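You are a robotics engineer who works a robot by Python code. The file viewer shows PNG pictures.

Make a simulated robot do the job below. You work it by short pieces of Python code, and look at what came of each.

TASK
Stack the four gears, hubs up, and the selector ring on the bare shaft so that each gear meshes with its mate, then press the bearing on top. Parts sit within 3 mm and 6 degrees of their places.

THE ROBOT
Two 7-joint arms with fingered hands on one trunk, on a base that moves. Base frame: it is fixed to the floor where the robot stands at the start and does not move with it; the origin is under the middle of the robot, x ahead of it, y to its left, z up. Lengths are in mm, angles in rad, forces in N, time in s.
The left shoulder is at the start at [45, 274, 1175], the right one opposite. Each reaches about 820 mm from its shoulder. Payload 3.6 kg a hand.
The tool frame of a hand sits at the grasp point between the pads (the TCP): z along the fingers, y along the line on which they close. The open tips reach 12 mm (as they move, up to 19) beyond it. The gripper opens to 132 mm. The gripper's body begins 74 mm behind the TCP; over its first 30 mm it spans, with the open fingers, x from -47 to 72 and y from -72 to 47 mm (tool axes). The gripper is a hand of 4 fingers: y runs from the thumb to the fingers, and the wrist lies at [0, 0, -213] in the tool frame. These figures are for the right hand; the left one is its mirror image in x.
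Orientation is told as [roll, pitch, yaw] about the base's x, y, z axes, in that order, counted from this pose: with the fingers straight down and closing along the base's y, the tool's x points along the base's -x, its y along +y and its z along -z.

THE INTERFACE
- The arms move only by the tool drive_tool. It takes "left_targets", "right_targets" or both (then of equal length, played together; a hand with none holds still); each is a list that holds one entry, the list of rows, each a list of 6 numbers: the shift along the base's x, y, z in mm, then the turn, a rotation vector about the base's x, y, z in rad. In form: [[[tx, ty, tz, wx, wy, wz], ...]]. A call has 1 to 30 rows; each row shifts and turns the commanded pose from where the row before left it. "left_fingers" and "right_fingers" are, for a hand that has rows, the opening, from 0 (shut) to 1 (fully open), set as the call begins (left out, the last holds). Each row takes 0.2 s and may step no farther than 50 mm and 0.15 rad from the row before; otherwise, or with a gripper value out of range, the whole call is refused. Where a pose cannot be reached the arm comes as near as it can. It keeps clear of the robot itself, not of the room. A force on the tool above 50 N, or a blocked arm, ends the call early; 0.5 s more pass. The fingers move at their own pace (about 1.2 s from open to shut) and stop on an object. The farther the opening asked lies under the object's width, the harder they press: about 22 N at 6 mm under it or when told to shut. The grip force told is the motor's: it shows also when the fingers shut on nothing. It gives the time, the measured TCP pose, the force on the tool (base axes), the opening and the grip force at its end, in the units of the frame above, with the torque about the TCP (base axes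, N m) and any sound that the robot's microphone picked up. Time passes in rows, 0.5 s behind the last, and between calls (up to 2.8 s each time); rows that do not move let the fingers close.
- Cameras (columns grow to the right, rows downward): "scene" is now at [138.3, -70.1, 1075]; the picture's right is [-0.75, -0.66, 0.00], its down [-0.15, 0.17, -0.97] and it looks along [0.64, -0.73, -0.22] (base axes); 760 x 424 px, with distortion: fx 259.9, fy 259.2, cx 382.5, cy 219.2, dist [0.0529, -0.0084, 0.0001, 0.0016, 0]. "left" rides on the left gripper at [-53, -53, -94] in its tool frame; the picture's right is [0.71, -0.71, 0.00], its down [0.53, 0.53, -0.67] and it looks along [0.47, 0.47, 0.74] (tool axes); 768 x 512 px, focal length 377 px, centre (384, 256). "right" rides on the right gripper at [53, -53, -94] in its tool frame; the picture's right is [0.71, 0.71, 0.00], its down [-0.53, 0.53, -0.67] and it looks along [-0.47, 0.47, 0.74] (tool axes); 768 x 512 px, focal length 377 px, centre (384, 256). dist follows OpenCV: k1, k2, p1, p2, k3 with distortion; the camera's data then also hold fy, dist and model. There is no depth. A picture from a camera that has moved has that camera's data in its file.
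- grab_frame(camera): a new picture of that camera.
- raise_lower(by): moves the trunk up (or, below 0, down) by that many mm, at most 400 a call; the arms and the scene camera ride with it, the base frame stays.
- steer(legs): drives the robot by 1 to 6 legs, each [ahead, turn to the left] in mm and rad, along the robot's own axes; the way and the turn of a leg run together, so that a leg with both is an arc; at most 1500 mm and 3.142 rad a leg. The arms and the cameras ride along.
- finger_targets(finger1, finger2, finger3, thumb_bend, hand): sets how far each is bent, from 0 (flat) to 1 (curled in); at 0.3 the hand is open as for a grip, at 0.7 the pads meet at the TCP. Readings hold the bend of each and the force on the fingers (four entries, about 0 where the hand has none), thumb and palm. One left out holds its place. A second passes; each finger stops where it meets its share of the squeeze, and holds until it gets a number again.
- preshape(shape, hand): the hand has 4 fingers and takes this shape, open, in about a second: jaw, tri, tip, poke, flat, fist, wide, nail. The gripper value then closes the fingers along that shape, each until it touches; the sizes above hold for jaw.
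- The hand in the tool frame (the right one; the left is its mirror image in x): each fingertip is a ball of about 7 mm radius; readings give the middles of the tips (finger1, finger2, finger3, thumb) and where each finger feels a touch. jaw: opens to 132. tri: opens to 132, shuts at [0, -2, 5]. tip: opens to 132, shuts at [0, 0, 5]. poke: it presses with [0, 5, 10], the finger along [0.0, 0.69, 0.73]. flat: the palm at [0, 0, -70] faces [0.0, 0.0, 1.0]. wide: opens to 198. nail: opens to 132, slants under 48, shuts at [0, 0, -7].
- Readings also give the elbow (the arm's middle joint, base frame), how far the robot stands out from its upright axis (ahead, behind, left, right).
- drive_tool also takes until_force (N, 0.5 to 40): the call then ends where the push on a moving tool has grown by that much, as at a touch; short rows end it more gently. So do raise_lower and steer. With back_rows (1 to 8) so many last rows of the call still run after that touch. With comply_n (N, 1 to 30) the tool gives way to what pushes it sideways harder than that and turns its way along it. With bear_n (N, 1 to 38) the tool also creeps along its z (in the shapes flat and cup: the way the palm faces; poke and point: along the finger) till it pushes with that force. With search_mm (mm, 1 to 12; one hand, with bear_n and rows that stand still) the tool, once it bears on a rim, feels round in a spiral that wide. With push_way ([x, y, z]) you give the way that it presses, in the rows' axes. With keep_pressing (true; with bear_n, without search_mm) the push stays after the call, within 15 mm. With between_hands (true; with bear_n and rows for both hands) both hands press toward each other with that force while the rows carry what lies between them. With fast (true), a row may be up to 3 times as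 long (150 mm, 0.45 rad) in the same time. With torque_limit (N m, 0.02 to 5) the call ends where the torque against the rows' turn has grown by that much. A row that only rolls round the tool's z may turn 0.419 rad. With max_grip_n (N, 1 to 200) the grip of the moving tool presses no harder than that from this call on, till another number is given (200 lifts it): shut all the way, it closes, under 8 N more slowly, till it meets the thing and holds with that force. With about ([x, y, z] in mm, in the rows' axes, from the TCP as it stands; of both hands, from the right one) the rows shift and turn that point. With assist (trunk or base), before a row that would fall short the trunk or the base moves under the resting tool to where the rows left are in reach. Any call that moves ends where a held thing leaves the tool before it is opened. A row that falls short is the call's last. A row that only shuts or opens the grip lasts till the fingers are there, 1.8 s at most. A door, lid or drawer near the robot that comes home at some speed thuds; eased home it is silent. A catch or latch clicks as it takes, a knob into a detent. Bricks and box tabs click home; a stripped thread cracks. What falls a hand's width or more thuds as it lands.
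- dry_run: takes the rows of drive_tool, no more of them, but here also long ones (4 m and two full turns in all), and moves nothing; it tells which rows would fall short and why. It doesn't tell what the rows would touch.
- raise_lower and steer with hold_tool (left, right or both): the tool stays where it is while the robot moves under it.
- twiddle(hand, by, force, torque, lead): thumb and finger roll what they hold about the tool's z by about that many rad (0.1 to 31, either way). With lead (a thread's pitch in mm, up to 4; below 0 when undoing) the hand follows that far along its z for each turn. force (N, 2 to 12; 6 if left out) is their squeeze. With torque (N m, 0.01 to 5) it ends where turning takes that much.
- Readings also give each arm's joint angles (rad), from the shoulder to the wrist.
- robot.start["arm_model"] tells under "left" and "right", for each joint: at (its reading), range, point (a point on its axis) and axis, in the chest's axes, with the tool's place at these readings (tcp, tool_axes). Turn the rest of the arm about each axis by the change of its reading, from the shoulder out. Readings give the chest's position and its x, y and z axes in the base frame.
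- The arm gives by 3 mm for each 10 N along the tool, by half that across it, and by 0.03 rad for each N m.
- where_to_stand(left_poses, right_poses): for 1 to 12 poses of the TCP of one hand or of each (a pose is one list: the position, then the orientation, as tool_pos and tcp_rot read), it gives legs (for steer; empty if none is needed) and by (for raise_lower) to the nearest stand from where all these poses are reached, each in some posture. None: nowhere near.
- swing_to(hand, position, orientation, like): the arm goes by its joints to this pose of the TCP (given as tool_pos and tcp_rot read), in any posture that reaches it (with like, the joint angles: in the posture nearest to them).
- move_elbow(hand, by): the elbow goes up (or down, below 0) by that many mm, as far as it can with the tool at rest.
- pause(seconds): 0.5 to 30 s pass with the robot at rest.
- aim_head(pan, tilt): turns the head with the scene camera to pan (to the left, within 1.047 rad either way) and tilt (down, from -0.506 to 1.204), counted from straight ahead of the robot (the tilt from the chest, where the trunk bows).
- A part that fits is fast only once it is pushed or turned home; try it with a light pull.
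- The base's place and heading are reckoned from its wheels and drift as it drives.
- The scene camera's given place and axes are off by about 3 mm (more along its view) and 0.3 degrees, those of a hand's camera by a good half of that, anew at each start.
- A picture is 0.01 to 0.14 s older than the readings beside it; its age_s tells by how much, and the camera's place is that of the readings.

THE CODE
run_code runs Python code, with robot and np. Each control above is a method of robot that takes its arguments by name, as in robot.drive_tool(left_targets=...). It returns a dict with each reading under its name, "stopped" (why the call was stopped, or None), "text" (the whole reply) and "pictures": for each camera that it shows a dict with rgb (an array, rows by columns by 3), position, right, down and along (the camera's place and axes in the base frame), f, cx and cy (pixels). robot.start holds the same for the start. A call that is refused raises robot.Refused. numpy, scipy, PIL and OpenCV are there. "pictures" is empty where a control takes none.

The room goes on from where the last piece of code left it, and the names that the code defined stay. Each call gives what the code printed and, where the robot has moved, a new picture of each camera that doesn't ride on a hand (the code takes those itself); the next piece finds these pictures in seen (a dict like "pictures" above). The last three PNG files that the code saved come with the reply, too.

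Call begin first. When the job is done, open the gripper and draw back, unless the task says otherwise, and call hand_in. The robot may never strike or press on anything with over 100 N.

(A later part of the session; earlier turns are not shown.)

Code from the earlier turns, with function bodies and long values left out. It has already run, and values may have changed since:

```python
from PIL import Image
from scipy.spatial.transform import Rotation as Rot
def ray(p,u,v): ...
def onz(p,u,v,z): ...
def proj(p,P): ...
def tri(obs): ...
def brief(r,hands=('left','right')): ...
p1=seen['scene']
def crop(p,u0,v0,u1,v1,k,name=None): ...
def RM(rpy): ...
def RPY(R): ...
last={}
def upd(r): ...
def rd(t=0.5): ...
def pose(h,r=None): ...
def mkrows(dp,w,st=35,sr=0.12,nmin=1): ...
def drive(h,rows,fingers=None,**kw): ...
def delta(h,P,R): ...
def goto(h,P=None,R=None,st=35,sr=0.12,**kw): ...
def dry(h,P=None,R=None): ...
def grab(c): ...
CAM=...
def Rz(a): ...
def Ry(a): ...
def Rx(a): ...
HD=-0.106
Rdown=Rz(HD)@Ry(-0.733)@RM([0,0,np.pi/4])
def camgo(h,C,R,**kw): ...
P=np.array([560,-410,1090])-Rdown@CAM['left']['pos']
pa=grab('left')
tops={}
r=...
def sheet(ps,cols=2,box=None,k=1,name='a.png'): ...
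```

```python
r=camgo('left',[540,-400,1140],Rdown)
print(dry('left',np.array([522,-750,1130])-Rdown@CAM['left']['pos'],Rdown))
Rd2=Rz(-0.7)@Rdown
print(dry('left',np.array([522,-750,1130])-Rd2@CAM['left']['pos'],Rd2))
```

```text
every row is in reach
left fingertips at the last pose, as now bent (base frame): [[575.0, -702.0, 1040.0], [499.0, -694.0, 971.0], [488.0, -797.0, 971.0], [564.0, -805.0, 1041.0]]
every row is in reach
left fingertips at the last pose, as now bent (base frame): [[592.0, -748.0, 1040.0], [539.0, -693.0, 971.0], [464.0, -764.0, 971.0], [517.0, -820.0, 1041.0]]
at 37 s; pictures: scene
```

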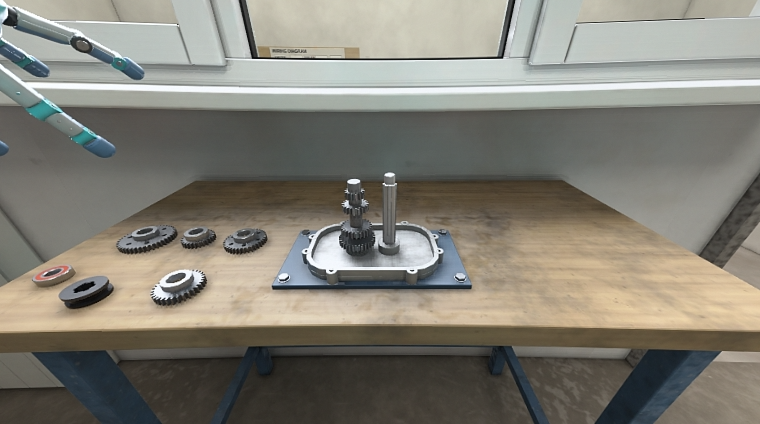

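```python
r=camgo('left',[522,-750,1140],Rd2); rd()
r=camgo('left',[522,-750,1125],Rd2); rd(); brief(last,['left']); print(last['left_joint angles'],last['chest position'],last['robot x, y, heading'])
tops['s1']=grab('left')
crop(tops['s1'],244,156,524,356,5,'a.png')
```

```text
t=42.3 stopped=None 
 left pos [527.8, -754.0, 1005.1] rot [-0.565, -0.489, 0.125] F [0.0, 0.3, -0.3] T [-0.02, -0.04, 0.02] open 131.8 grip 0.1
[1.417, 0.639, -1.178, 1.883, -2.178, 1.148, 0.131] [34.8, -687.3, 1148.9] [27.1, -683.8, -0.109]
at 42 s; pictures: scene, a.png
```

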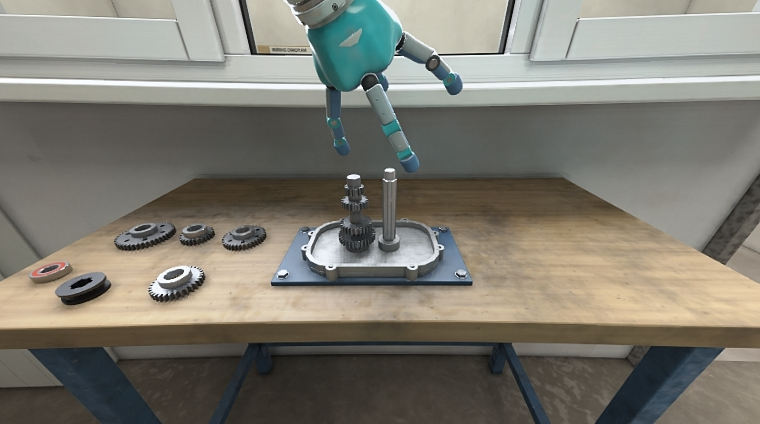

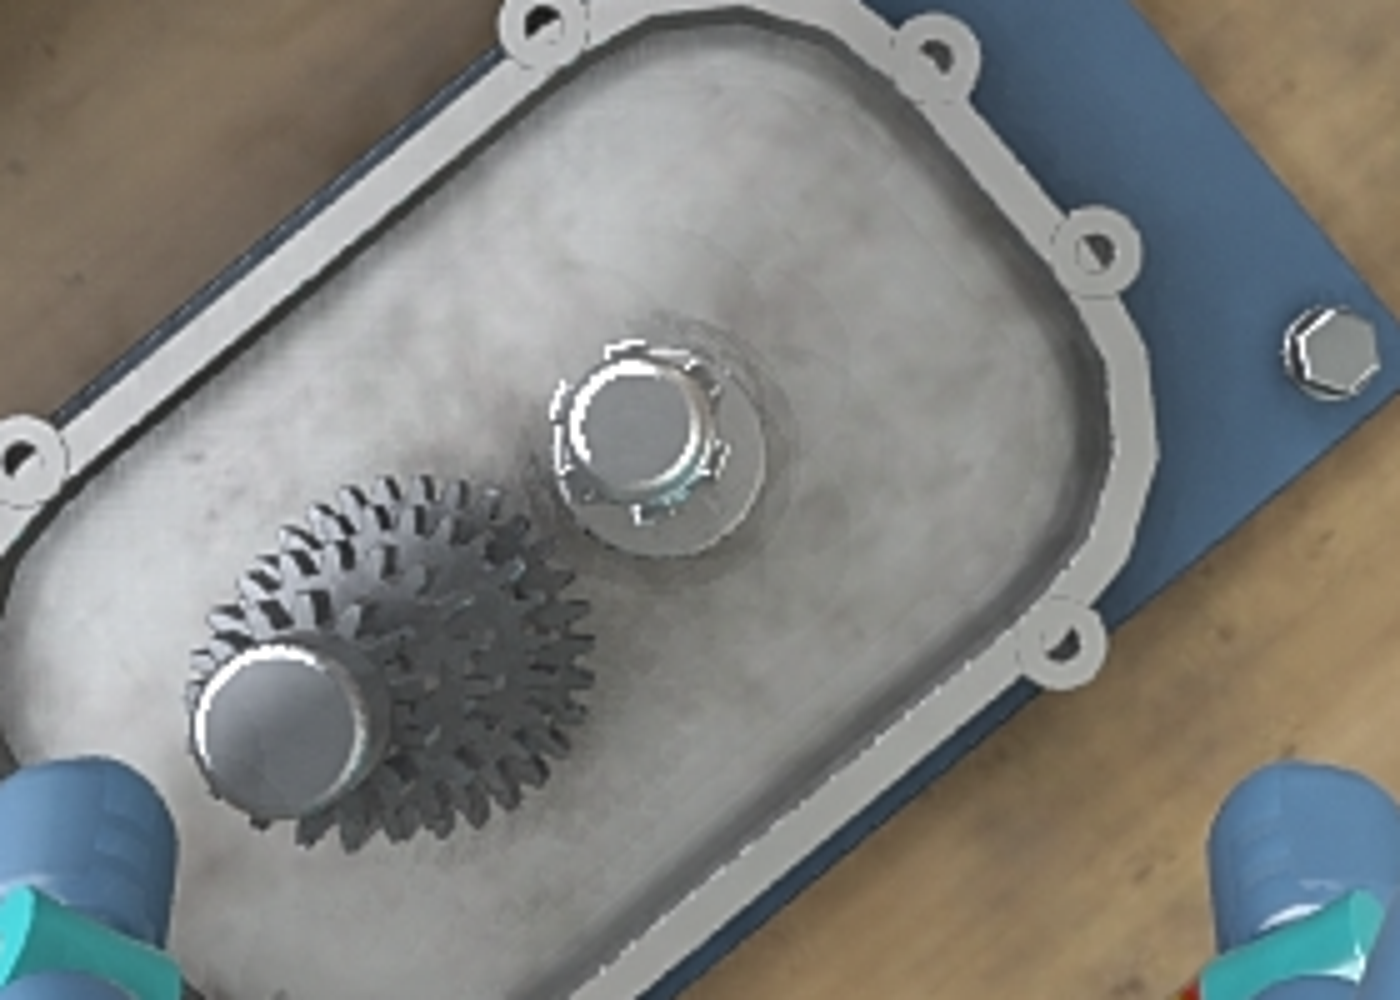

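```python
r=goto('left',[540,-560,1080],RM([0,0,-0.3]))
def Rlook(h,az,el):  # el: angle below horizontal
    base=RM([0,0,-np.pi/4 if h=='right' else -3*np.pi/4])
    return Rz(az)@Ry(-(0.838-el))@base
SH=np.array([522,-750,943.])
def campose(h,T,az,el,dist):
    R=Rlook(h,az,el); C=np.array(T)-dist*(R@CAM[h]['al'])
    return C-R@CAM[h]['pos'],R,C
for az in (0,0.4,0.8,1.2):
    P,R,C=campose('right',[522,-745,885],az+HD,0.2,230)
    print(az,P,C,RPY(R)); print(dry('right',P,R))
```

```text
0 [ 413.439 -733.449  899.773] [ 297.897 -721.156  930.641] [ 0.483 -0.435 -1.   ]
right hand would fall short: row 3, 4, 5, 6 (row 3: joint 2, 7 at its end (1 is at the shoulder); short by 11.0 mm and 0.017 rad; another posture of the arm reaches the last pose; with assist the robot looks for a place from which the rows are in reach)
right fingertips at the last pose, as now bent (base frame): [[381.0, -679.0, 868.0], [462.0, -688.0, 929.0], [451.0, -789.0, 929.0], [369.0, -781.0, 867.0]]
0.4 [ 417.511 -776.637  899.773] [ 306.302 -810.308  930.641] [ 0.483 -0.435 -0.6  ]
right hand would fall short: row 4, 5, 6 (row 4: joint 2, 7 at its end (1 is at the shoulder); short by 45.0 mm and 0.07 rad; another posture of the arm reaches the last pose; with assist the robot looks for a place from which the rows are in reach)
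right fingertips at the last pose, as now bent (base frame): [[366.0, -739.0, 868.0], [444.0, -715.0, 929.0], [474.0, -813.0, 929.0], [395.0, -837.0, 867.0]]
0.8 [ 438.079 -814.829  899.773] [ 348.761 -889.149  930.641] [ 0.483 -0.435 -0.2  ]
right hand would fall short: row 5, 6 (row 5: joint 2, 7 at its end (1 is at the shoulder); short by 31.0 mm and 0.052 rad; another posture of the arm reaches the last pose; with assist the robot looks for a place from which the rows are in reach)
right fingertips at the last pose, as now bent (base frame): [[376.0, -800.0, 868.0], [438.0, -748.0, 929.0], [504.0, -826.0, 929.0], [441.0, -879.0, 867.0]]
1.2 [ 471.896 -841.997  899.773] [ 418.571 -945.233  930.641] [ 0.483 -0.435  0.2  ]
right hand would fall short: row 4, 5 (row 4: joint 1, 2 at its end (1 is at the shoulder); short by 7.0 mm and 0.017 rad; another posture of the arm reaches the last pose; with assist the robot looks for a place from which the rows are in reach)
right fingertips at the last pose, as now bent (base frame): [[408.0, -852.0, 868.0], [446.0, -780.0, 929.0], [536.0, -827.0, 929.0], [499.0, -900.0, 868.0]]
at 45 s; pictures: scene
```

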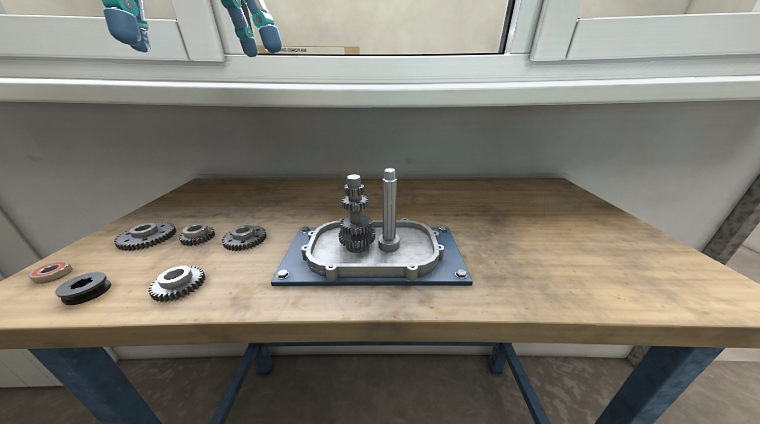

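```python
from scipy.optimize import least_squares
AM=robot.start['arm_model']
def fk(h,q,r=None,full=False):
    r=r or last
    m=AM[h]; Rr=np.eye(3); t=np.zeros(3); pts=[]
    for i in range(7):
        a=np.array(m['axis'][i]);p=np.array(m['point'][i])
        pts.append(Rr@p+t)
        Ri=Rot.from_rotvec(a/np.linalg.norm(a)*(q[i]-m['at'][i])).as_matrix()
        t=t+Rr@(p-Ri@p); Rr=Rr@Ri
    Ca=np.array(r['chest axes']).T; c=np.array(r['chest position'])
    # try rows-as-axes
    P=Ca@(Rr@np.array(m['tcp'])+t)+c; R=Ca@Rr@np.array(m['tool_axes']).T
    if full: return P,R,[Ca@x+c for x in pts]
    return P,R
for h in('left','right'):
    P_,R_=fk(h,last[h+'_joint angles']); print(P_,RPY(R_),last[h+'_tool_pos'],last[h+'_tcp_rot'])
print(last['chest axes'])
```

```text
[ 535.22  -560.952 1079.144] [-0.003 -0.004 -0.301] [537.4, -561.8, 1077.2] [-0.004, -0.003, -0.303]
[  282.086 -1189.549  1198.066] [ 0.002  0.001 -0.105] [283.4, -1190.1, 1195.9] [-0.002, 0.002, -0.104]
[[0.994, -0.1059, -0.0288], [0.106, 0.9944, 0.0001], [0.0287, -0.0031, 0.9996]]
at 45 s; pictures: none, as the robot has not moved
```

```python
def ik(h,P,R,n=25,seed=0):
    rg=np.array(AM[h]['range']); mid=rg.mean(1); half=(rg[:,1]-rg[:,0])/2
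    rs=np.random.RandomState(seed); out=[]
    for k in range(n):
        q0=mid+half*rs.uniform(-.8,.8,7)
        def f(q):
            p,r=fk(h,q); return np.r_[(p-P)/3,Rot.from_matrix(r@R.T).as_rotvec()*100,((q-mid)/half)**3*1.0]
        s_=least_squares(f,q0,bounds=(rg[:,0],rg[:,1]),max_nfev=60)
        if np.linalg.norm(s_.fun[:6])<0.5 and not any(np.abs(s_.x-o).max()<0.2 for o in out): out.append(s_.x)
    return out
for az in (0.0,0.5,1.0):
    P,R,C=campose('right',[522,-745,885],az+HD,0.2,270)
    print(az,P)
    for q in ik('right',P,R,10): print('  ',q,fk('right',q,full=True)[2][3],fk('right',q,full=True)[2][5])
```

```text
0.0 [ 374.465 -729.302  907.711]
   [ 1.923  0.258 -1.816  2.157  1.019 -1.39   1.656] [ 346.183 -927.072 1250.682] [ 248.322 -715.876 1078.67 ]
   [ 0.121 -0.401 -0.827  2.118  2.423  1.9    2.786] [  80.313 -832.637  873.779] [ 248.263 -715.913 1078.582]
   [ 2.014  0.231 -1.876  2.155 -2.092  1.298 -1.43 ] [ 337.122 -910.783 1273.291] [ 248.305 -715.849 1078.663]
   [ 0.263 -0.292 -0.851  2.125 -0.585 -2.007 -0.207] [ 115.81  -864.628  868.512] [ 248.272 -715.911 1078.566]
0.5 [ 385.    -801.956  907.711]
   [ 0.474  0.304 -0.698  2.397 -2.849  1.88   2.943] [  180.81  -1048.991   886.606] [ 267.947 -850.723 1078.628]
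   [ 0.052 -0.401 -0.413  2.372  2.862  1.885  2.024] [  69.656 -841.32   867.861] [ 267.829 -850.547 1078.609]
   [ 1.621  0.773 -1.783  2.422 -2.527  1.194 -2.147] [  323.838 -1105.489  1203.872] [ 267.907 -850.61  1078.677]
   [ 1.42   0.795 -1.586  2.423  0.627 -1.312  0.822] [  314.226 -1126.817  1151.876] [ 267.909 -850.658 1078.651]
   [ 0.772  0.592 -0.963  2.411  0.506 -1.703  0.228] [  243.744 -1118.035   970.221] [ 267.935 -850.746 1078.614]
   [ 1.1    0.752 -1.275  2.42   0.604 -1.5    0.553] [  288.118 -1139.155  1065.495] [ 267.934 -850.722 1078.644]
1.0 [ 429.077 -860.665  907.711]
   [ 0.606  0.791 -0.602  2.208 -2.128  1.341  2.494] [  190.378 -1179.307   977.949] [ 349.664 -959.609 1078.654]
   [ 0.921  1.055 -1.023  2.222  1.081 -0.989 -0.428] [  216.837 -1216.776  1079.512] [ 349.64  -959.602 1078.645]
   [ 0.688  0.888 -0.718  2.212  1.045 -1.229 -0.577] [  198.437 -1196.362  1008.859] [ 349.636 -959.615 1078.639]
   [ 1.855  1.037 -2.164  2.221 -2.466  0.343 -2.763] [  270.608 -1157.108  1274.848] [ 349.622 -959.549 1078.656]
at 45 s; pictures: none, as the robot has not moved
```

```python
P,R,C=campose('right',[522,-745,885],0.7+HD,0.2,270)
P0=P+np.array([-10,-130,130])
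r=upd(robot.swing_to(hand='right',position=P0.tolist(),orientation=RPY(R).tolist(),like=[1.1,0.9,-1.25,2.3,0.8,-1.3,0.2])); brief(r); print(r['right_joint angles'],r['right_elbow'])
print(dry('right',P,R))
```

```text
t=49.8 stopped=None 
 left pos [537.4, -561.5, 1077.0] rot [-0.002, -0.005, -0.299] F [-0.5, 0.7, 0.1] T [0.0, -0.02, -0.02] open 131.8 grip 0.0 
 right pos [389.5, -958.6, 1037.4] rot [0.483, -0.435, -0.304] F [-0.7, -0.2, -0.2] T [-0.01, -0.01, 0.02] open 131.9 grip 0.0
[0.922, 1.503, -0.621, 2.468, 1.447, -1.105, -0.211] [125.8, -1270.2, 1179.6]
every row is in reach
right fingertips at the last pose, as now bent (base frame): [[339.0, -807.0, 874.0], [406.0, -761.0, 934.0], [464.0, -845.0, 934.0], [396.0, -892.0, 873.0]]
at 50 s; pictures: scene
```

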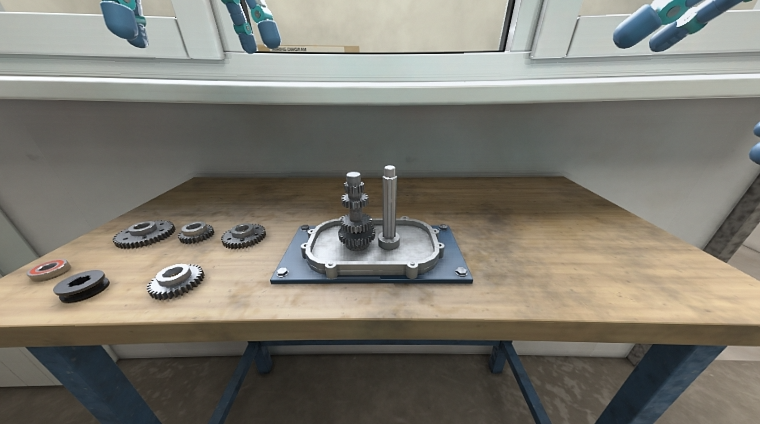

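```python
r=goto('right',P,R); rd(); brief(last); print(last['right_joint angles'],last['right_elbow'])
sv={}
sv['a']=grab('right')
def up(p): return p['rgb'][::-1,::-1]
Image.fromarray(up(sv['a'])).resize((1536,1024),Image.BICUBIC).save('a.png')
```

```text
t=52.0 stopped=None 
 left pos [537.5, -561.5, 1077.0] rot [-0.002, -0.005, -0.299] F [0.2, -0.3, -0.6] T [0.04, -0.04, 0.04] open 131.8 grip 0.1 
 right pos [398.8, -826.1, 909.8] rot [0.482, -0.434, -0.295] F [-0.6, 0.4, -0.3] T [-0.03, 0.0, 0.02] open 131.9 grip 0.0
[0.908, 0.866, -1.033, 2.407, 0.733, -1.353, 0.122] [243.1, -1179.9, 1037.4]
at 52 s; pictures: scene, a.png
```

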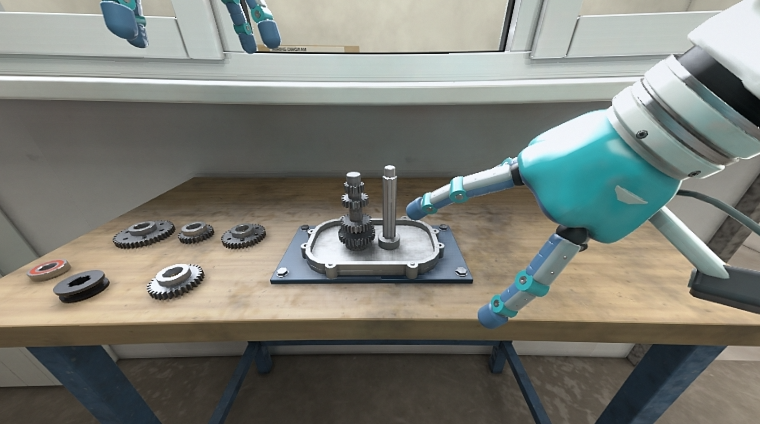

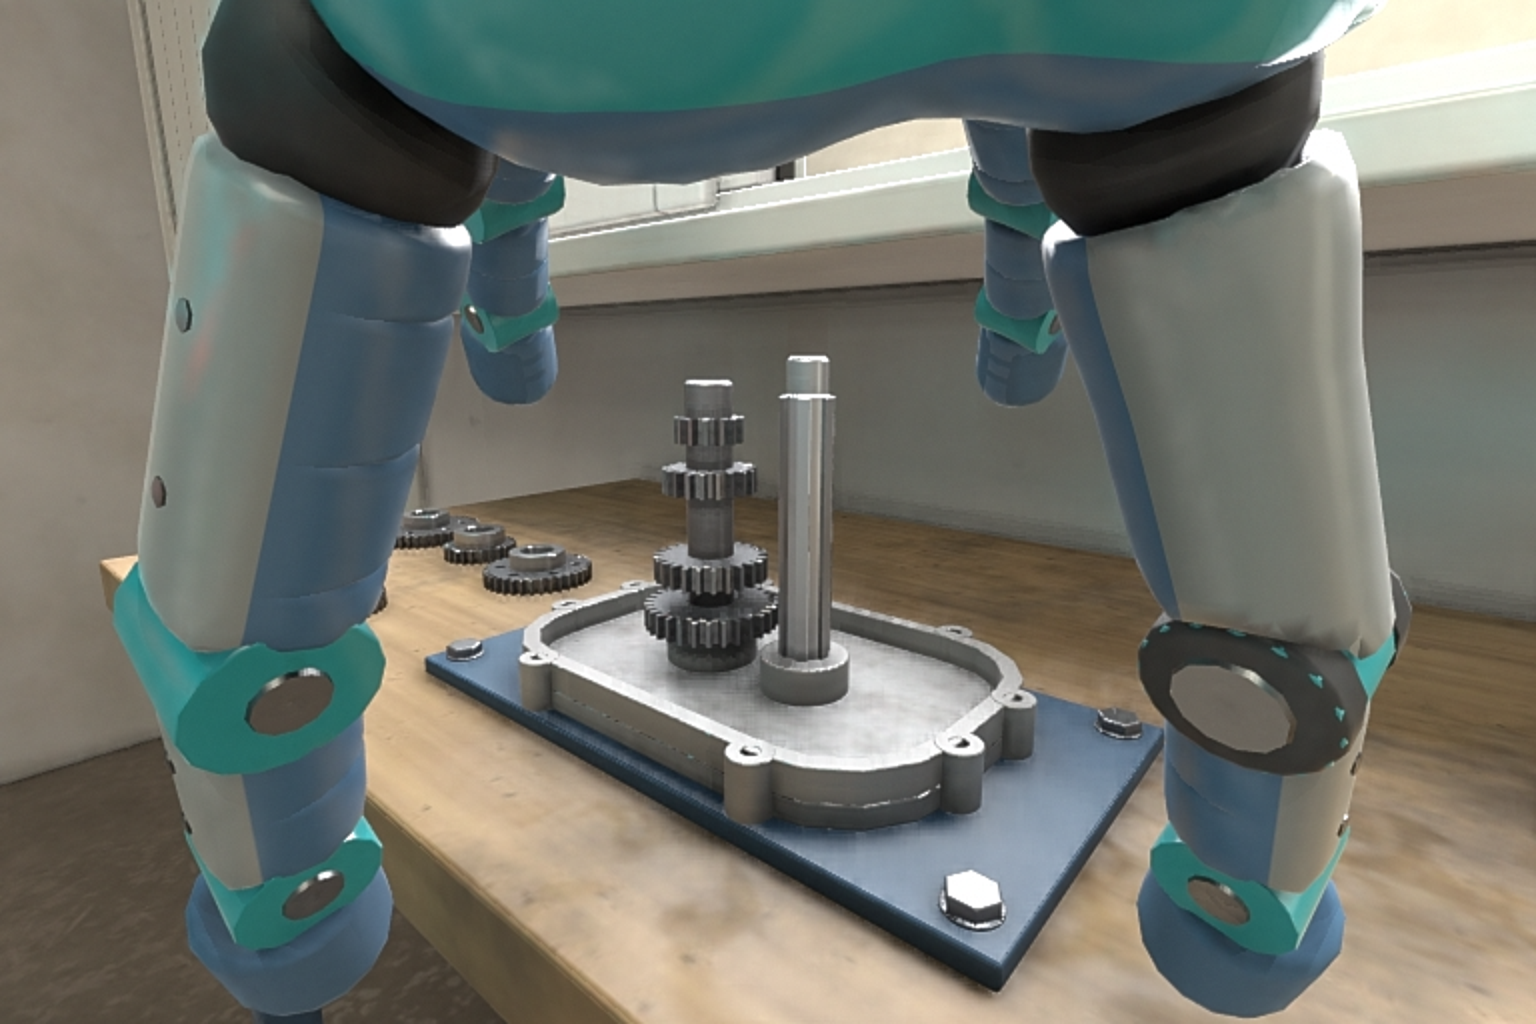

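```python
P,R,C=campose('right',[522,-738,885],0.35+HD,0.12,205)
print(P,C); t=dry('right',P,R); print(t)
if t.startswith('every'):
    r=goto('right',P,R,st=20); rd(); brief(last); print(last['right_joint angles'],last['right_elbow'])
    sv['b']=grab('right')
    Image.fromarray(up(sv['b'])[130:400,280:490]).resize((210*5,270*5),Image.BICUBIC).save('a.png')
```

```text
[ 439.333 -758.581  888.014] [ 324.547 -787.158  909.497]
every row is in reach
right fingertips at the last pose, as now bent (base frame): [[393.0, -719.0, 849.0], [467.0, -700.0, 916.0], [492.0, -799.0, 916.0], [417.0, -818.0, 849.0]]
t=53.9 stopped=None 
 left pos [537.5, -561.5, 1077.0] rot [-0.002, -0.005, -0.299] F [0.1, -0.7, -0.3] T [0.0, -0.02, -0.04] open 131.8 grip 0.1 
 right pos [438.9, -759.6, 886.4] rot [0.555, -0.485, -0.682] F [0.1, 0.5, -1.0] T [-0.01, 0.0, 0.0] open 131.9 grip 0.1
[0.932, 0.475, -1.145, 2.173, 0.363, -1.632, 0.452] [282.9, -1076.8, 990.5]
at 54 s; pictures: scene, a.png
```

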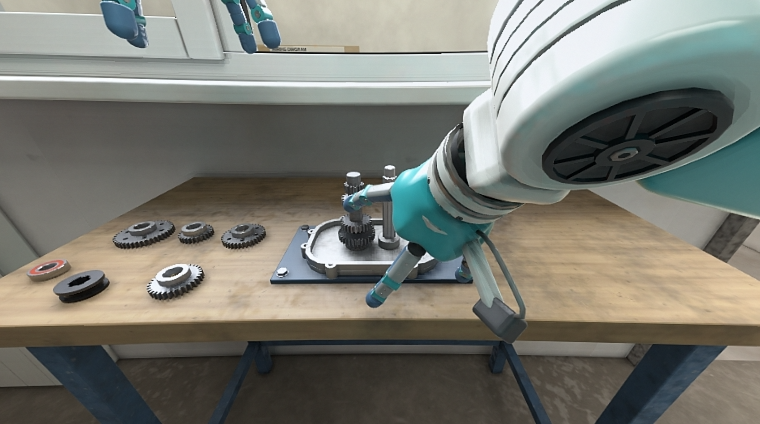

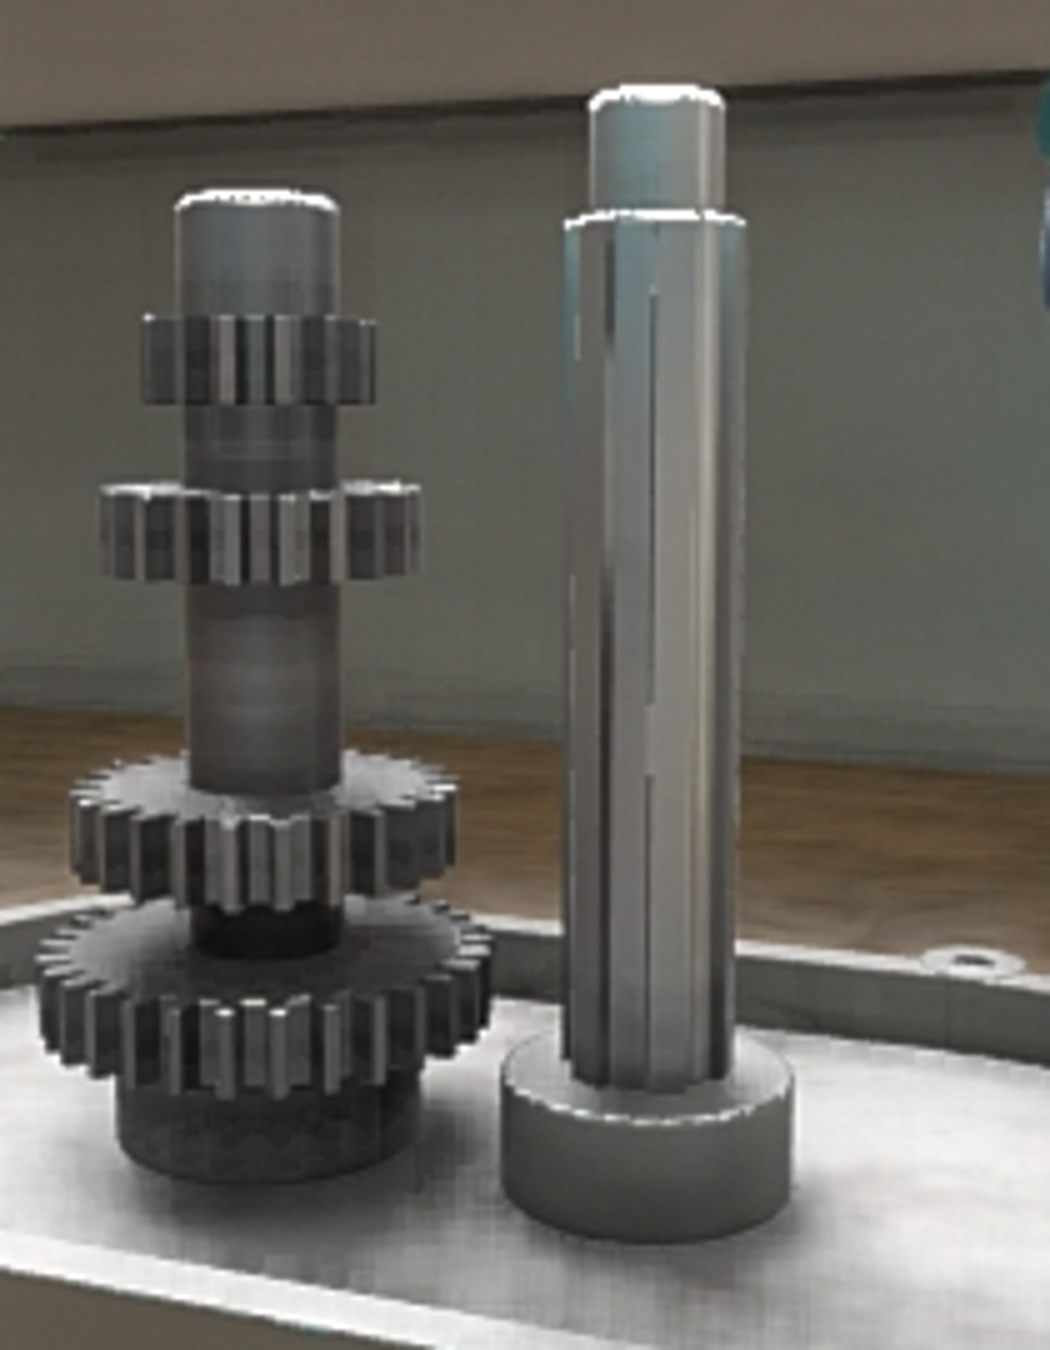

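```python
def ub(x,y,u0=280,v0=130,k=5): return 768-(u0+x/k),512-(v0+y/k)
s1=tops['s1']
def us(x,y): return 244+x/5,156+y/5
print('top L/R',tri([(s1,*us(636,428)),(sv['b'],*ub(657,90)),(sv['a'],768-808/2,512-357/2)]))
print('top R/R',tri([(sv['b'],*ub(657,90)),(sv['a'],768-808/2,512-357/2)]))
print('lay',tri([(s1,*us(278,730)),(sv['b'],*ub(258,193)),(sv['a'],768-709/2,512-381/2)]))
print('collar',tri([(s1,*us(660,453)),(sv['b'],*ub(648,1075)),(sv['a'],768-805/2,512-656/2)]))
def zat(p,u,v,xy):
    o,d=ray(p,u,v); t=((np.array(xy)-o[:2])@d[:2])/(d[:2]@d[:2]); P=o+t*d; return P[2],np.linalg.norm(P[:2]-xy)
S=tri([(s1,*us(636,428)),(sv['b'],*ub(657,90))])[0]; L=tri([(s1,*us(278,730)),(sv['b'],*ub(258,193))])[0]
print(S,L,np.linalg.norm(S[:2]-L[:2]))
for n,(x,y) in dict(top=(657,92),shoulder=(565,220),collar=(500,1075)).items(): print(n,zat(sv['b'],*ub(x,y),S[:2]))
for n,(x,y) in dict(g4t=(141,316),g4b=(141,403),g3t=(100,488),g3b=(100,574),g2t=(70,790),g2b=(72,875),g1t=(37,960),g1b=(40,1040)).items(): print(n,zat(sv['b'],*ub(x,y),L[:2]))
print('big gear',onz(tops['a'],200+217/2,100+275/2,819),'small',onz(tops['a'],200+529/2,100+282/2,819),onz(tops['b'],200+(969-760)/2,100+273/2,819))
print('third',tri([(tops['b'],200+(1274-760)/2,100+300/2),(sv['a'],768-537/2,512-549/2)]))
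```

```text
top L/R (array([ 531.922, -750.255,  941.199]), [1.1, 1.3, 1.2])
top R/R (array([ 530.077, -750.374,  941.036]), [1.1, 1.1])
lay (array([ 536.816, -702.077,  931.762]), [2.0, 1.8, 1.2])
collar (array([ 532.162, -750.345,  829.298]), [1.2, 1.2, 1.2])
[ 532.23  -750.391  942.425] [ 537.188 -702.443  932.748] 48.2030412635314
top (np.float64(942.2003623673661), np.float64(0.796522310946269))
shoulder (np.float64(928.4078064889451), np.float64(10.856512772875247))
collar (np.float64(830.3803270983614), np.float64(18.131570848944367))
g4t (np.float64(918.493910584133), np.float64(15.662987430299044))
g4b (np.float64(908.2701188378053), np.float64(15.895630704143219))
g3t (np.float64(898.2364584731843), np.float64(20.90708272075405))
g3b (np.float64(887.9873423286456), np.float64(21.164962837152878))
g2t (np.float64(862.02121503917), np.float64(25.348525236798526))
g2b (np.float64(851.562800386961), np.float64(25.39436957731025))
g1t (np.float64(841.461987082814), np.float64(29.788590224492904))
g1b (np.float64(831.4653580854088), np.float64(29.723240067702218))
big gear [ 625.91  -347.874  819.   ] small [ 615.022 -430.469  819.   ] [ 615.108 -431.972  819.   ]
third (array([ 599.294, -510.713,  821.802]), [0.7, 0.7])
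at 54 s; pictures: none, as the robot has not moved
```

```python
POBS,ROBS,_=campose('right',[522,-745,895],0.6+HD,0.15,275)
r=goto('right',POBS,ROBS,st=20)
YI=-np.pi/4+HD
G1=np.array([615,-431.,820])
r=goto('left',[615,-431,950],RM([0,0,YI]))
cal=[]
for yaw,z in [(YI,880),(YI-1.5,880),(YI+1.5,880),(YI+2.6,880)]:
    t=dry('left',[615,-431,z],RM([0,0,yaw]))
    print(t.split('\n')[0])
```

```text
every row is in reach
left hand would fall short: row 5 (row 5: joint 7 at its end (1 is at the shoulder); short by 12.0 mm and 0.244 rad; another posture of the arm reaches the last pose; with assist the robot looks for a place from which the rows are in reach)
every row is in reach
every row is in reach
at 57 s; pictures: scene
```

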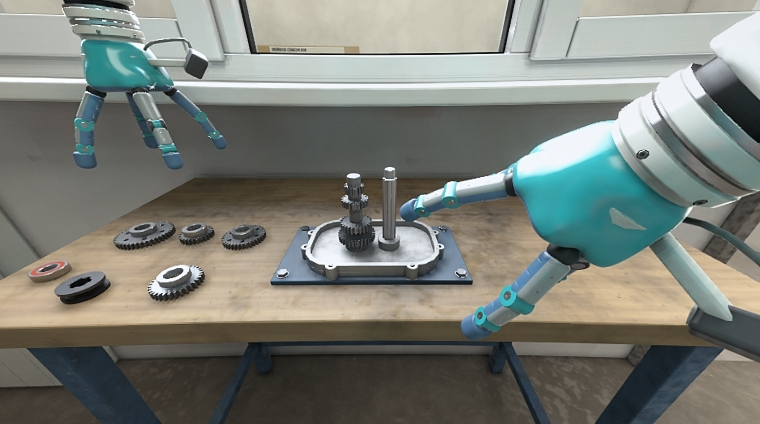

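```python
cal=[]
for yaw,z in [(YI,900),(YI,850),(YI+1.57,850),(YI+1.57,900),(YI+3.0,900),(YI+3.0,850)]:
    t=dry('left',[615,-431,z],RM([0,0,yaw]))
    if not t.startswith('every'): print(t); continue
    goto('left',[615,-431,z],RM([0,0,yaw])); rd(); cal.append(grab('left')); print(last['left_tool_pos'],last['left_tcp_rot'],last['left_joint angles'])
outs=[]
for p in cal:
    u,v=proj(p,G1)[0]; u0,v0=int(u)-90,max(int(v)-80,0); p['box']=(u0,v0); outs.append(p['rgb'][v0:v0+160,u0:u0+180])
sheet(outs,cols=3,k=3); print([p['box'] for p in cal])
```

```text
[614.5, -428.0, 900.2] [-0.002, -0.002, -0.892] [1.295, 0.958, -1.239, 1.306, -1.59, 1.47, -1.756]
[614.2, -432.9, 850.6] [0.005, 0.007, -0.892] [1.232, 0.901, -1.271, 1.262, -1.641, 1.391, -1.756]
[616.5, -430.6, 851.2] [0.003, -0.002, 0.674] [1.213, 0.895, -1.232, 1.25, -1.663, 1.407, -0.199]
[613.2, -430.4, 898.8] [-0.004, -0.003, 0.681] [1.271, 0.955, -1.201, 1.319, -1.621, 1.482, -0.169]
[617.0, -432.8, 899.8] [-0.005, 0.0, 2.111] [1.265, 0.935, -1.176, 1.3, -1.637, 1.504, 1.255]
[612.1, -430.0, 851.5] [-0.001, -0.002, 2.111] [1.192, 0.904, -1.203, 1.276, -1.679, 1.422, 1.244]
[(291, 45), (291, 114), (292, 108), (294, 48), (290, 46), (300, 107)]
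at 70 s; pictures: scene, a.png
```

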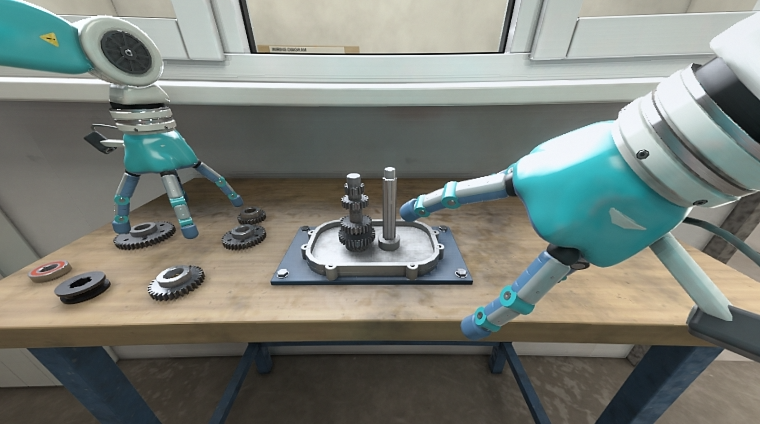

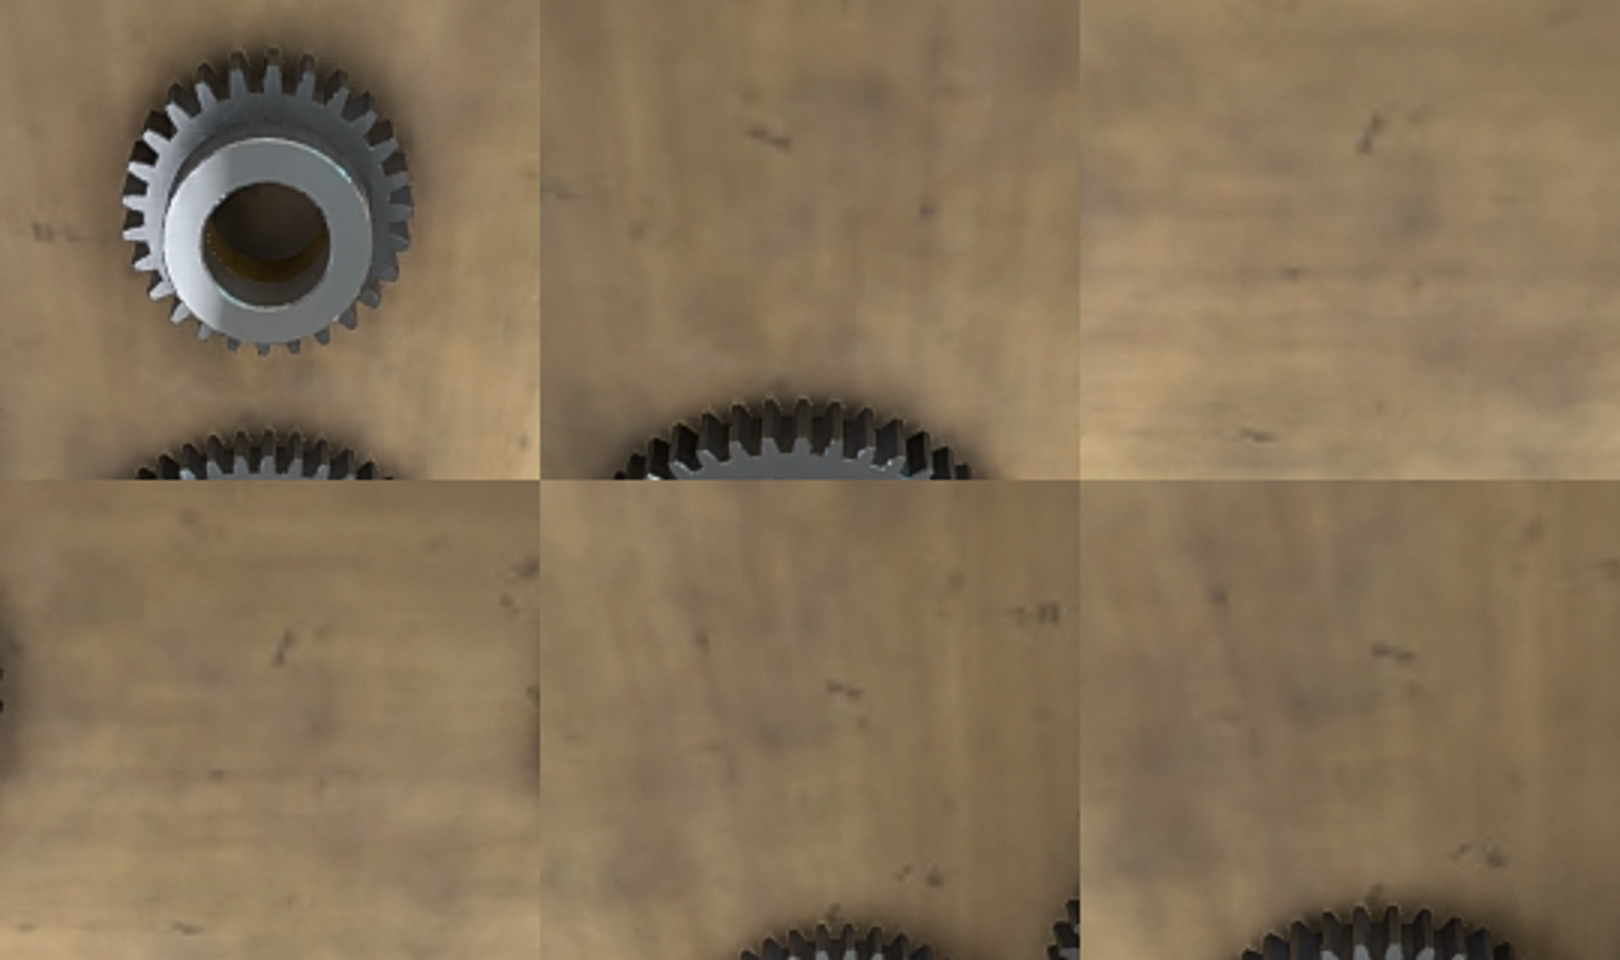

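```python
sheet(cal,cols=2,k=1,name='a.png')
for p in cal: print({k:v for k,v in p['rd'].items() if k in('time_s','left_wrist_force','left_finger forces','left_fingertips','sound','sounds','heard')})
print(last['text'])
crop(seen['scene'],100,180,320,310,6,'b.png')
```

```text
{'time_s': 59.0, 'left_wrist_force': [-0.1, -0.9, 0.5], 'left_finger forces': [0.0, 0.0, 0.1, 0.0, 0.0, 0.0], 'left_fingertips': [[-73.2, 0.4, 5.4], [0.3, 73.0, 5.3], [72.4, -0.8, 4.5], [0.3, -73.0, 5.0]]}
{'time_s': 60.5, 'left_wrist_force': [-0.1, -0.2, 1.5], 'left_finger forces': [0.0, 0.0, 0.0, 0.0, 0.1, 0.0], 'left_fingertips': [[-73.2, 0.4, 5.4], [0.3, 73.0, 5.3], [72.4, -0.8, 4.5], [0.3, -73.0, 5.0]]}
{'time_s': 64.2, 'left_wrist_force': [0.7, -1.3, 0.4], 'left_finger forces': [0.0, 0.1, 0.0, 0.1, 0.0, 0.1], 'left_fingertips': [[-73.2, 0.4, 5.4], [0.3, 73.0, 5.3], [72.4, -0.8, 4.5], [0.3, -73.0, 5.0]]}
{'time_s': 65.6, 'left_wrist_force': [0.0, -0.2, -0.7], 'left_finger forces': [0.0, 0.1, 0.1, 0.0, 0.0, 0.1], 'left_fingertips': [[-73.2, 0.4, 5.4], [0.3, 73.0, 5.3], [72.4, -0.8, 4.5], [0.3, -73.0, 5.0]]}
{'time_s': 68.9, 'left_wrist_force': [-0.5, -1.0, -0.1], 'left_finger forces': [0.0, 0.1, 0.0, 0.0, 0.0, 0.0], 'left_fingertips': [[-73.2, 0.4, 5.4], [0.3, 73.0, 5.3], [72.4, -0.8, 4.5], [0.3, -73.0, 5.0]]}
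{'time_s': 70.2, 'left_wrist_force': [-1.1, 0.4, 0.1], 'left_finger forces': [0.0, 0.1, 0.1, 0.1, 0.0, 0.0], 'left_fingertips': [[-73.2, 0.4, 5.4], [0.3, 73.0, 5.3], [72.4, -0.8, 4.5], [0.3, -73.0, 5.0]]}
time_s: 70.2
left_tool_pos: [612.1, -430.0, 851.5]
left_tcp_rot: [-0.001, -0.002, 2.111]
left_wrist_force: [-1.1, 0.4, 0.1]
left_mean force: [-0.65, 0.09, 0.34]
left_ft_torque: [0.01, 0.01, 0.02]
left_opening: 131.8
left_grasp_force: 0.1
left_shape: jaw
left_bend: [0.3, 0.3, 0.3, 0.3]
left_finger forces: [0.0, 0.1, 0.1, 0.1, 0.0, 0.0]
left_fingertips: [[-73.2, 0.4, 5.4], [0.3, 73.0, 5.3], [72.4, -0.8, 4.5], [0.3, -73.0, 5.0]]
left_joint angles: [1.192, 0.904, -1.203, 1.276, -1.679, 1.422, 1.244]
left_elbow: [375.0, -267.5, 1110.8]
right_tool_pos: [387.2, -816.8, 911.2]
right_tcp_rot: [0.528, -0.464, -0.422]
right_wrist_force: [-0.6, -0.6, -0.3]
right_mean force: [-0.04, 0.02, 0.11]
right_ft_torque: [-0.02, 0.02, 0.0]
right_opening: 131.9
right_grasp_force: 0.1
right_shape: jaw
right_bend: [0.3, 0.3, 0.3, 0.3]
right_finger forces: [0.0, 0.0, 0.0, 0.0, 0.0, 0.1]
right_fingertips: [[72.5, 0.0, 5.0], [0.1, 71.9, 5.0], [-71.2, -0.6, 5.8], [-0.6, -73.1, 5.0]]
right_joint angles: [0.88, 0.798, -1.07, 2.463, 0.571, -1.468, 0.278]
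right_elbow: [247.2, -1166.1, 1023.3]
trunk travel left (down, up): [-425.0, 251.0]
robot x, y, heading: [27.1, -683.8, -0.109]
stands out: [621.0, 256.0, 519.0, 518.0]
chest position: [35.3, -687.8, 1148.5]
chest axes: [[0.9939, -0.106, -0.0294], [0.106, 0.9944, 0.0], [0.0293, -0.0031, 0.9996]]
head pan, tilt: [-0.002, 0.501]
at 70 s; pictures: a.png, b.png
```

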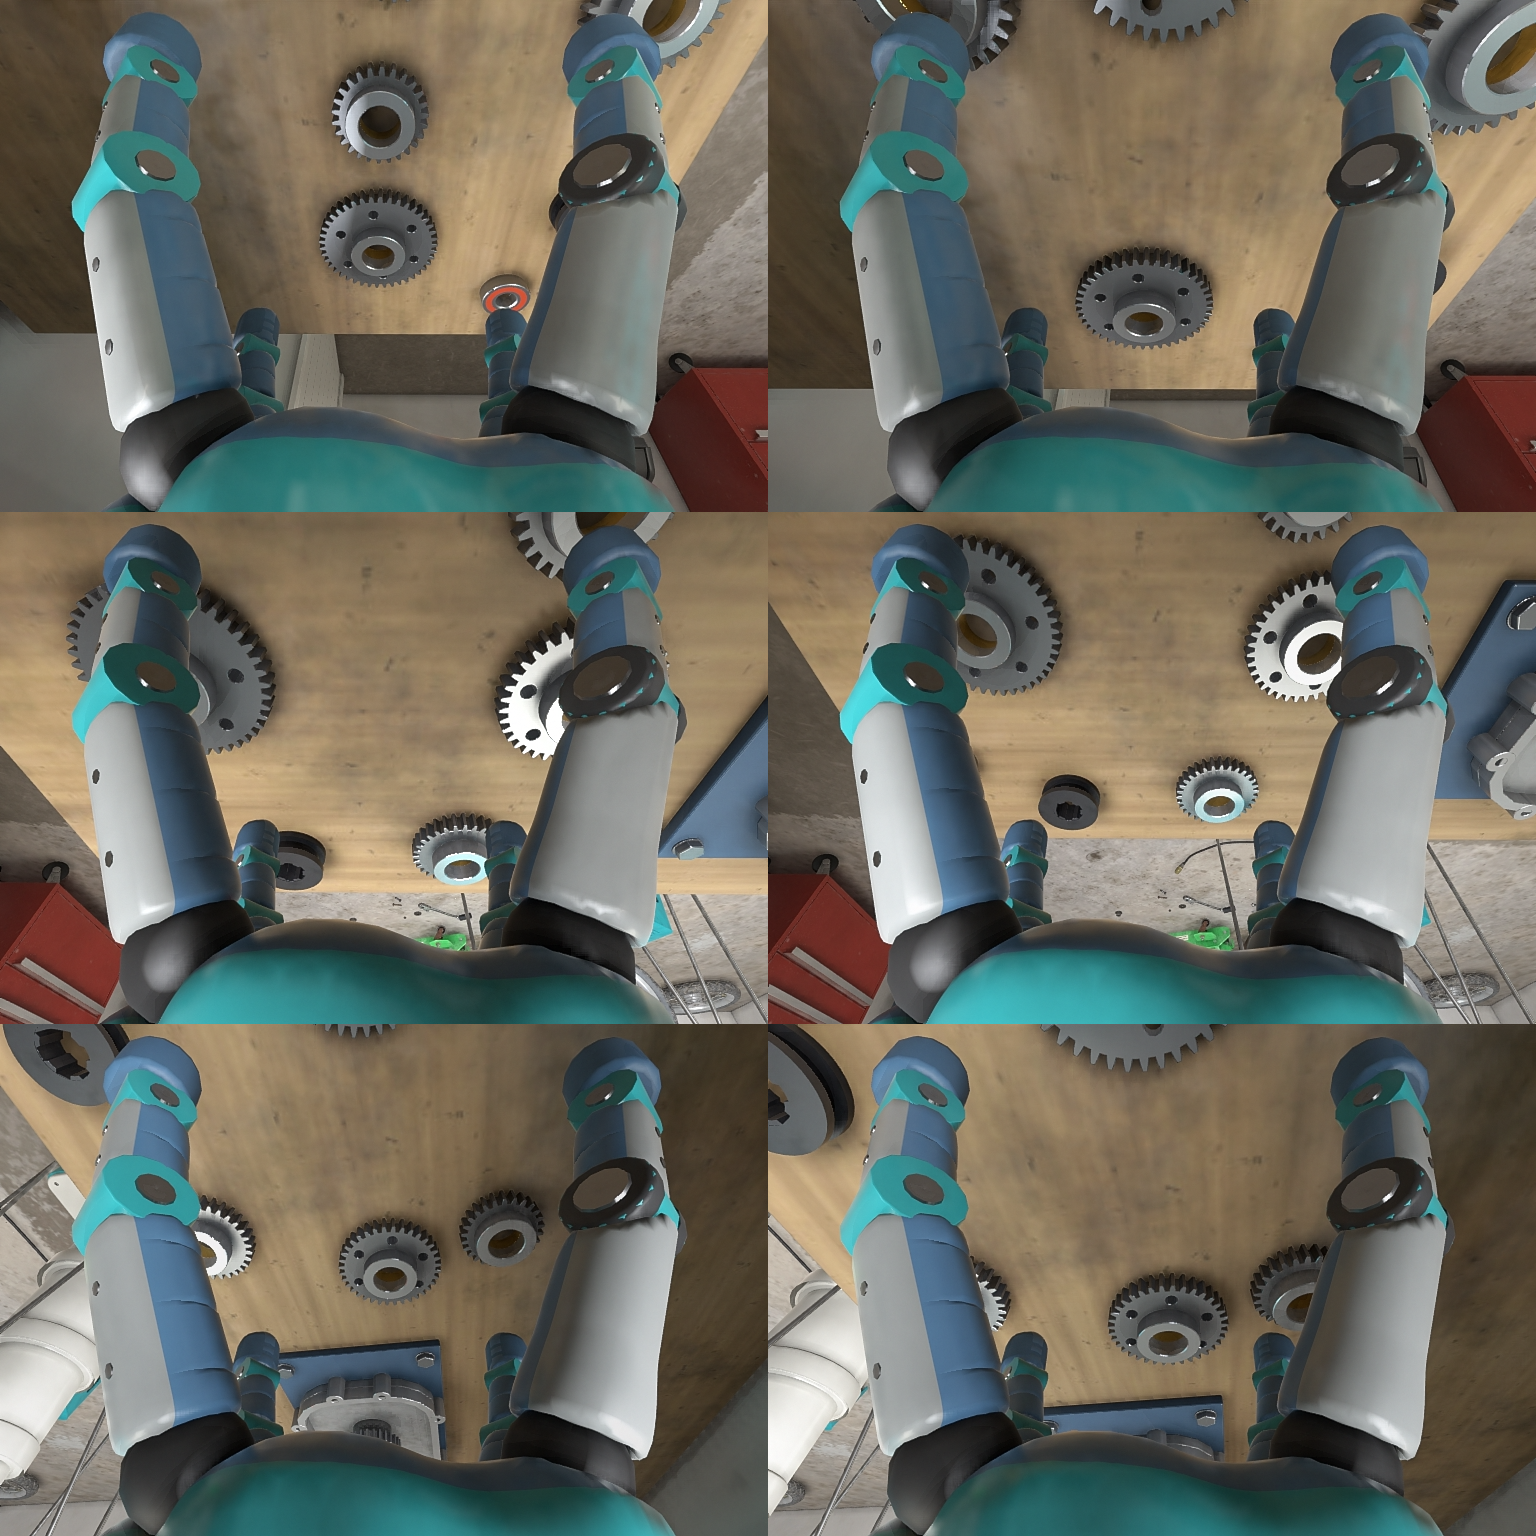

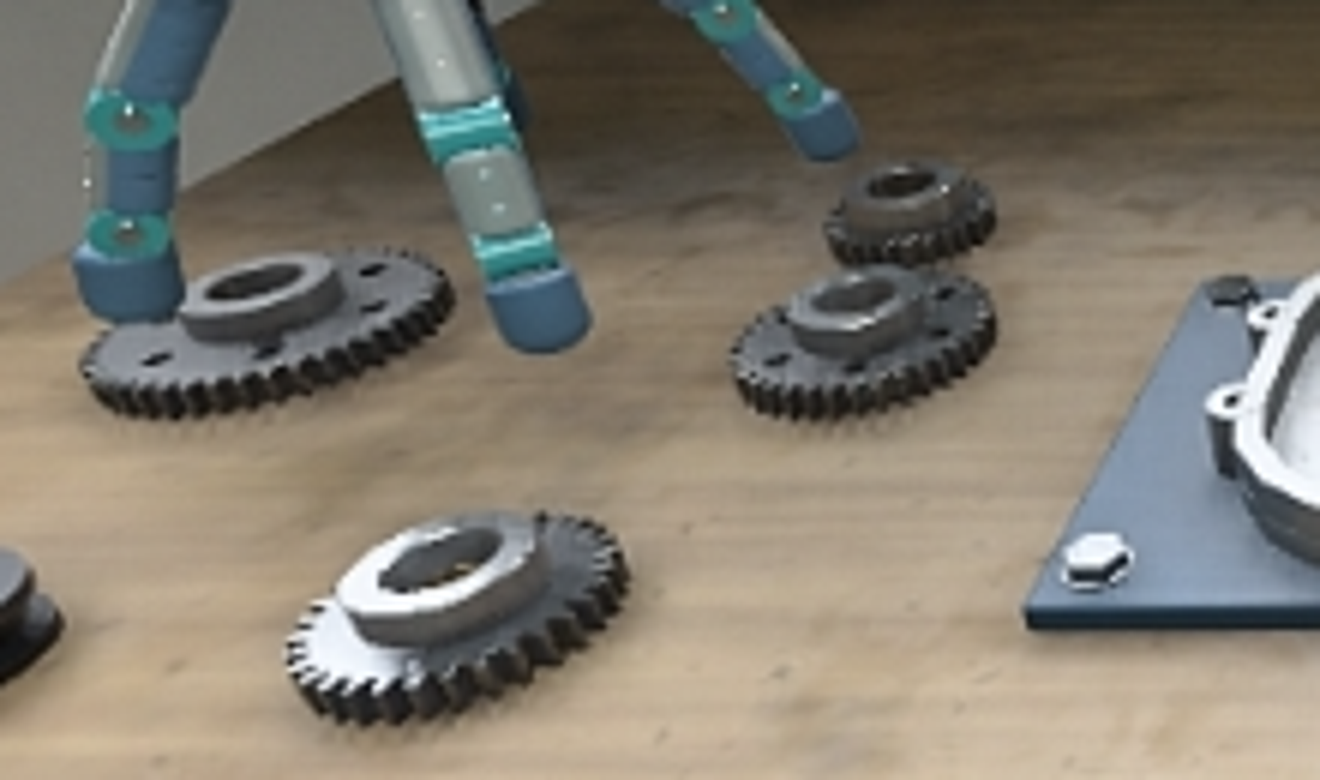

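```python
U=np.array([np.cos(HD),np.sin(HD),0]);V=np.array([-np.sin(HD),np.cos(HD),0])
def line2(obs):
    A=[];b=[]
    for p,u,v in obs:
        o,d=ray(p,u,v); n=np.array([-d[2],d@U]); A.append(n); b.append(n@np.array([o@U,o[2]]))
    return np.linalg.lstsq(np.array(A),np.array(b),rcond=None)[0]
print('sill top',line2([(p1,380,83),(sv['a'],768-400,512-183/2)]),'bottom',line2([(p1,380,103),(sv['a'],768-400,512-225/2)]))
print('gear',tri([(cal[4],507,1244-1024),(seen['scene'],100+903/6,180+180/6)]),onz(cal[4],507,220,820))
print(onz(cal[4],507,220,820)@U)
```

```text
sill top [ 757.021 1038.408] bottom [ 733.948 1010.687]
gear (array([ 671.193, -500.812,  821.938]), [1.1, 1.1]) [ 670.88 -501.21  820.  ]
720.142876932583
at 70 s; pictures: none, as the robot has not moved
```

```python
goto('left',[600,-431,900],None)
goto('left',[560,-431,900],RM([0,0,YI]))
pr=grab('right'); ps=grab('scene')
a=np.array(Image.fromarray(up(pr)[20:220,300:480]).resize((720,800),Image.BICUBIC))
b=np.array(Image.fromarray(ps['rgb'][20:220,290:470]).resize((720,800),Image.BICUBIC))
Image.fromarray(np.hstack([a,b])).save('a.png')
print(pr['position'],ps['position'])
```

```text
[ 282.1 -871.7  935.2] [ 195.9 -705.1 1046.2]
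at 77 s; pictures: scene, a.png
```

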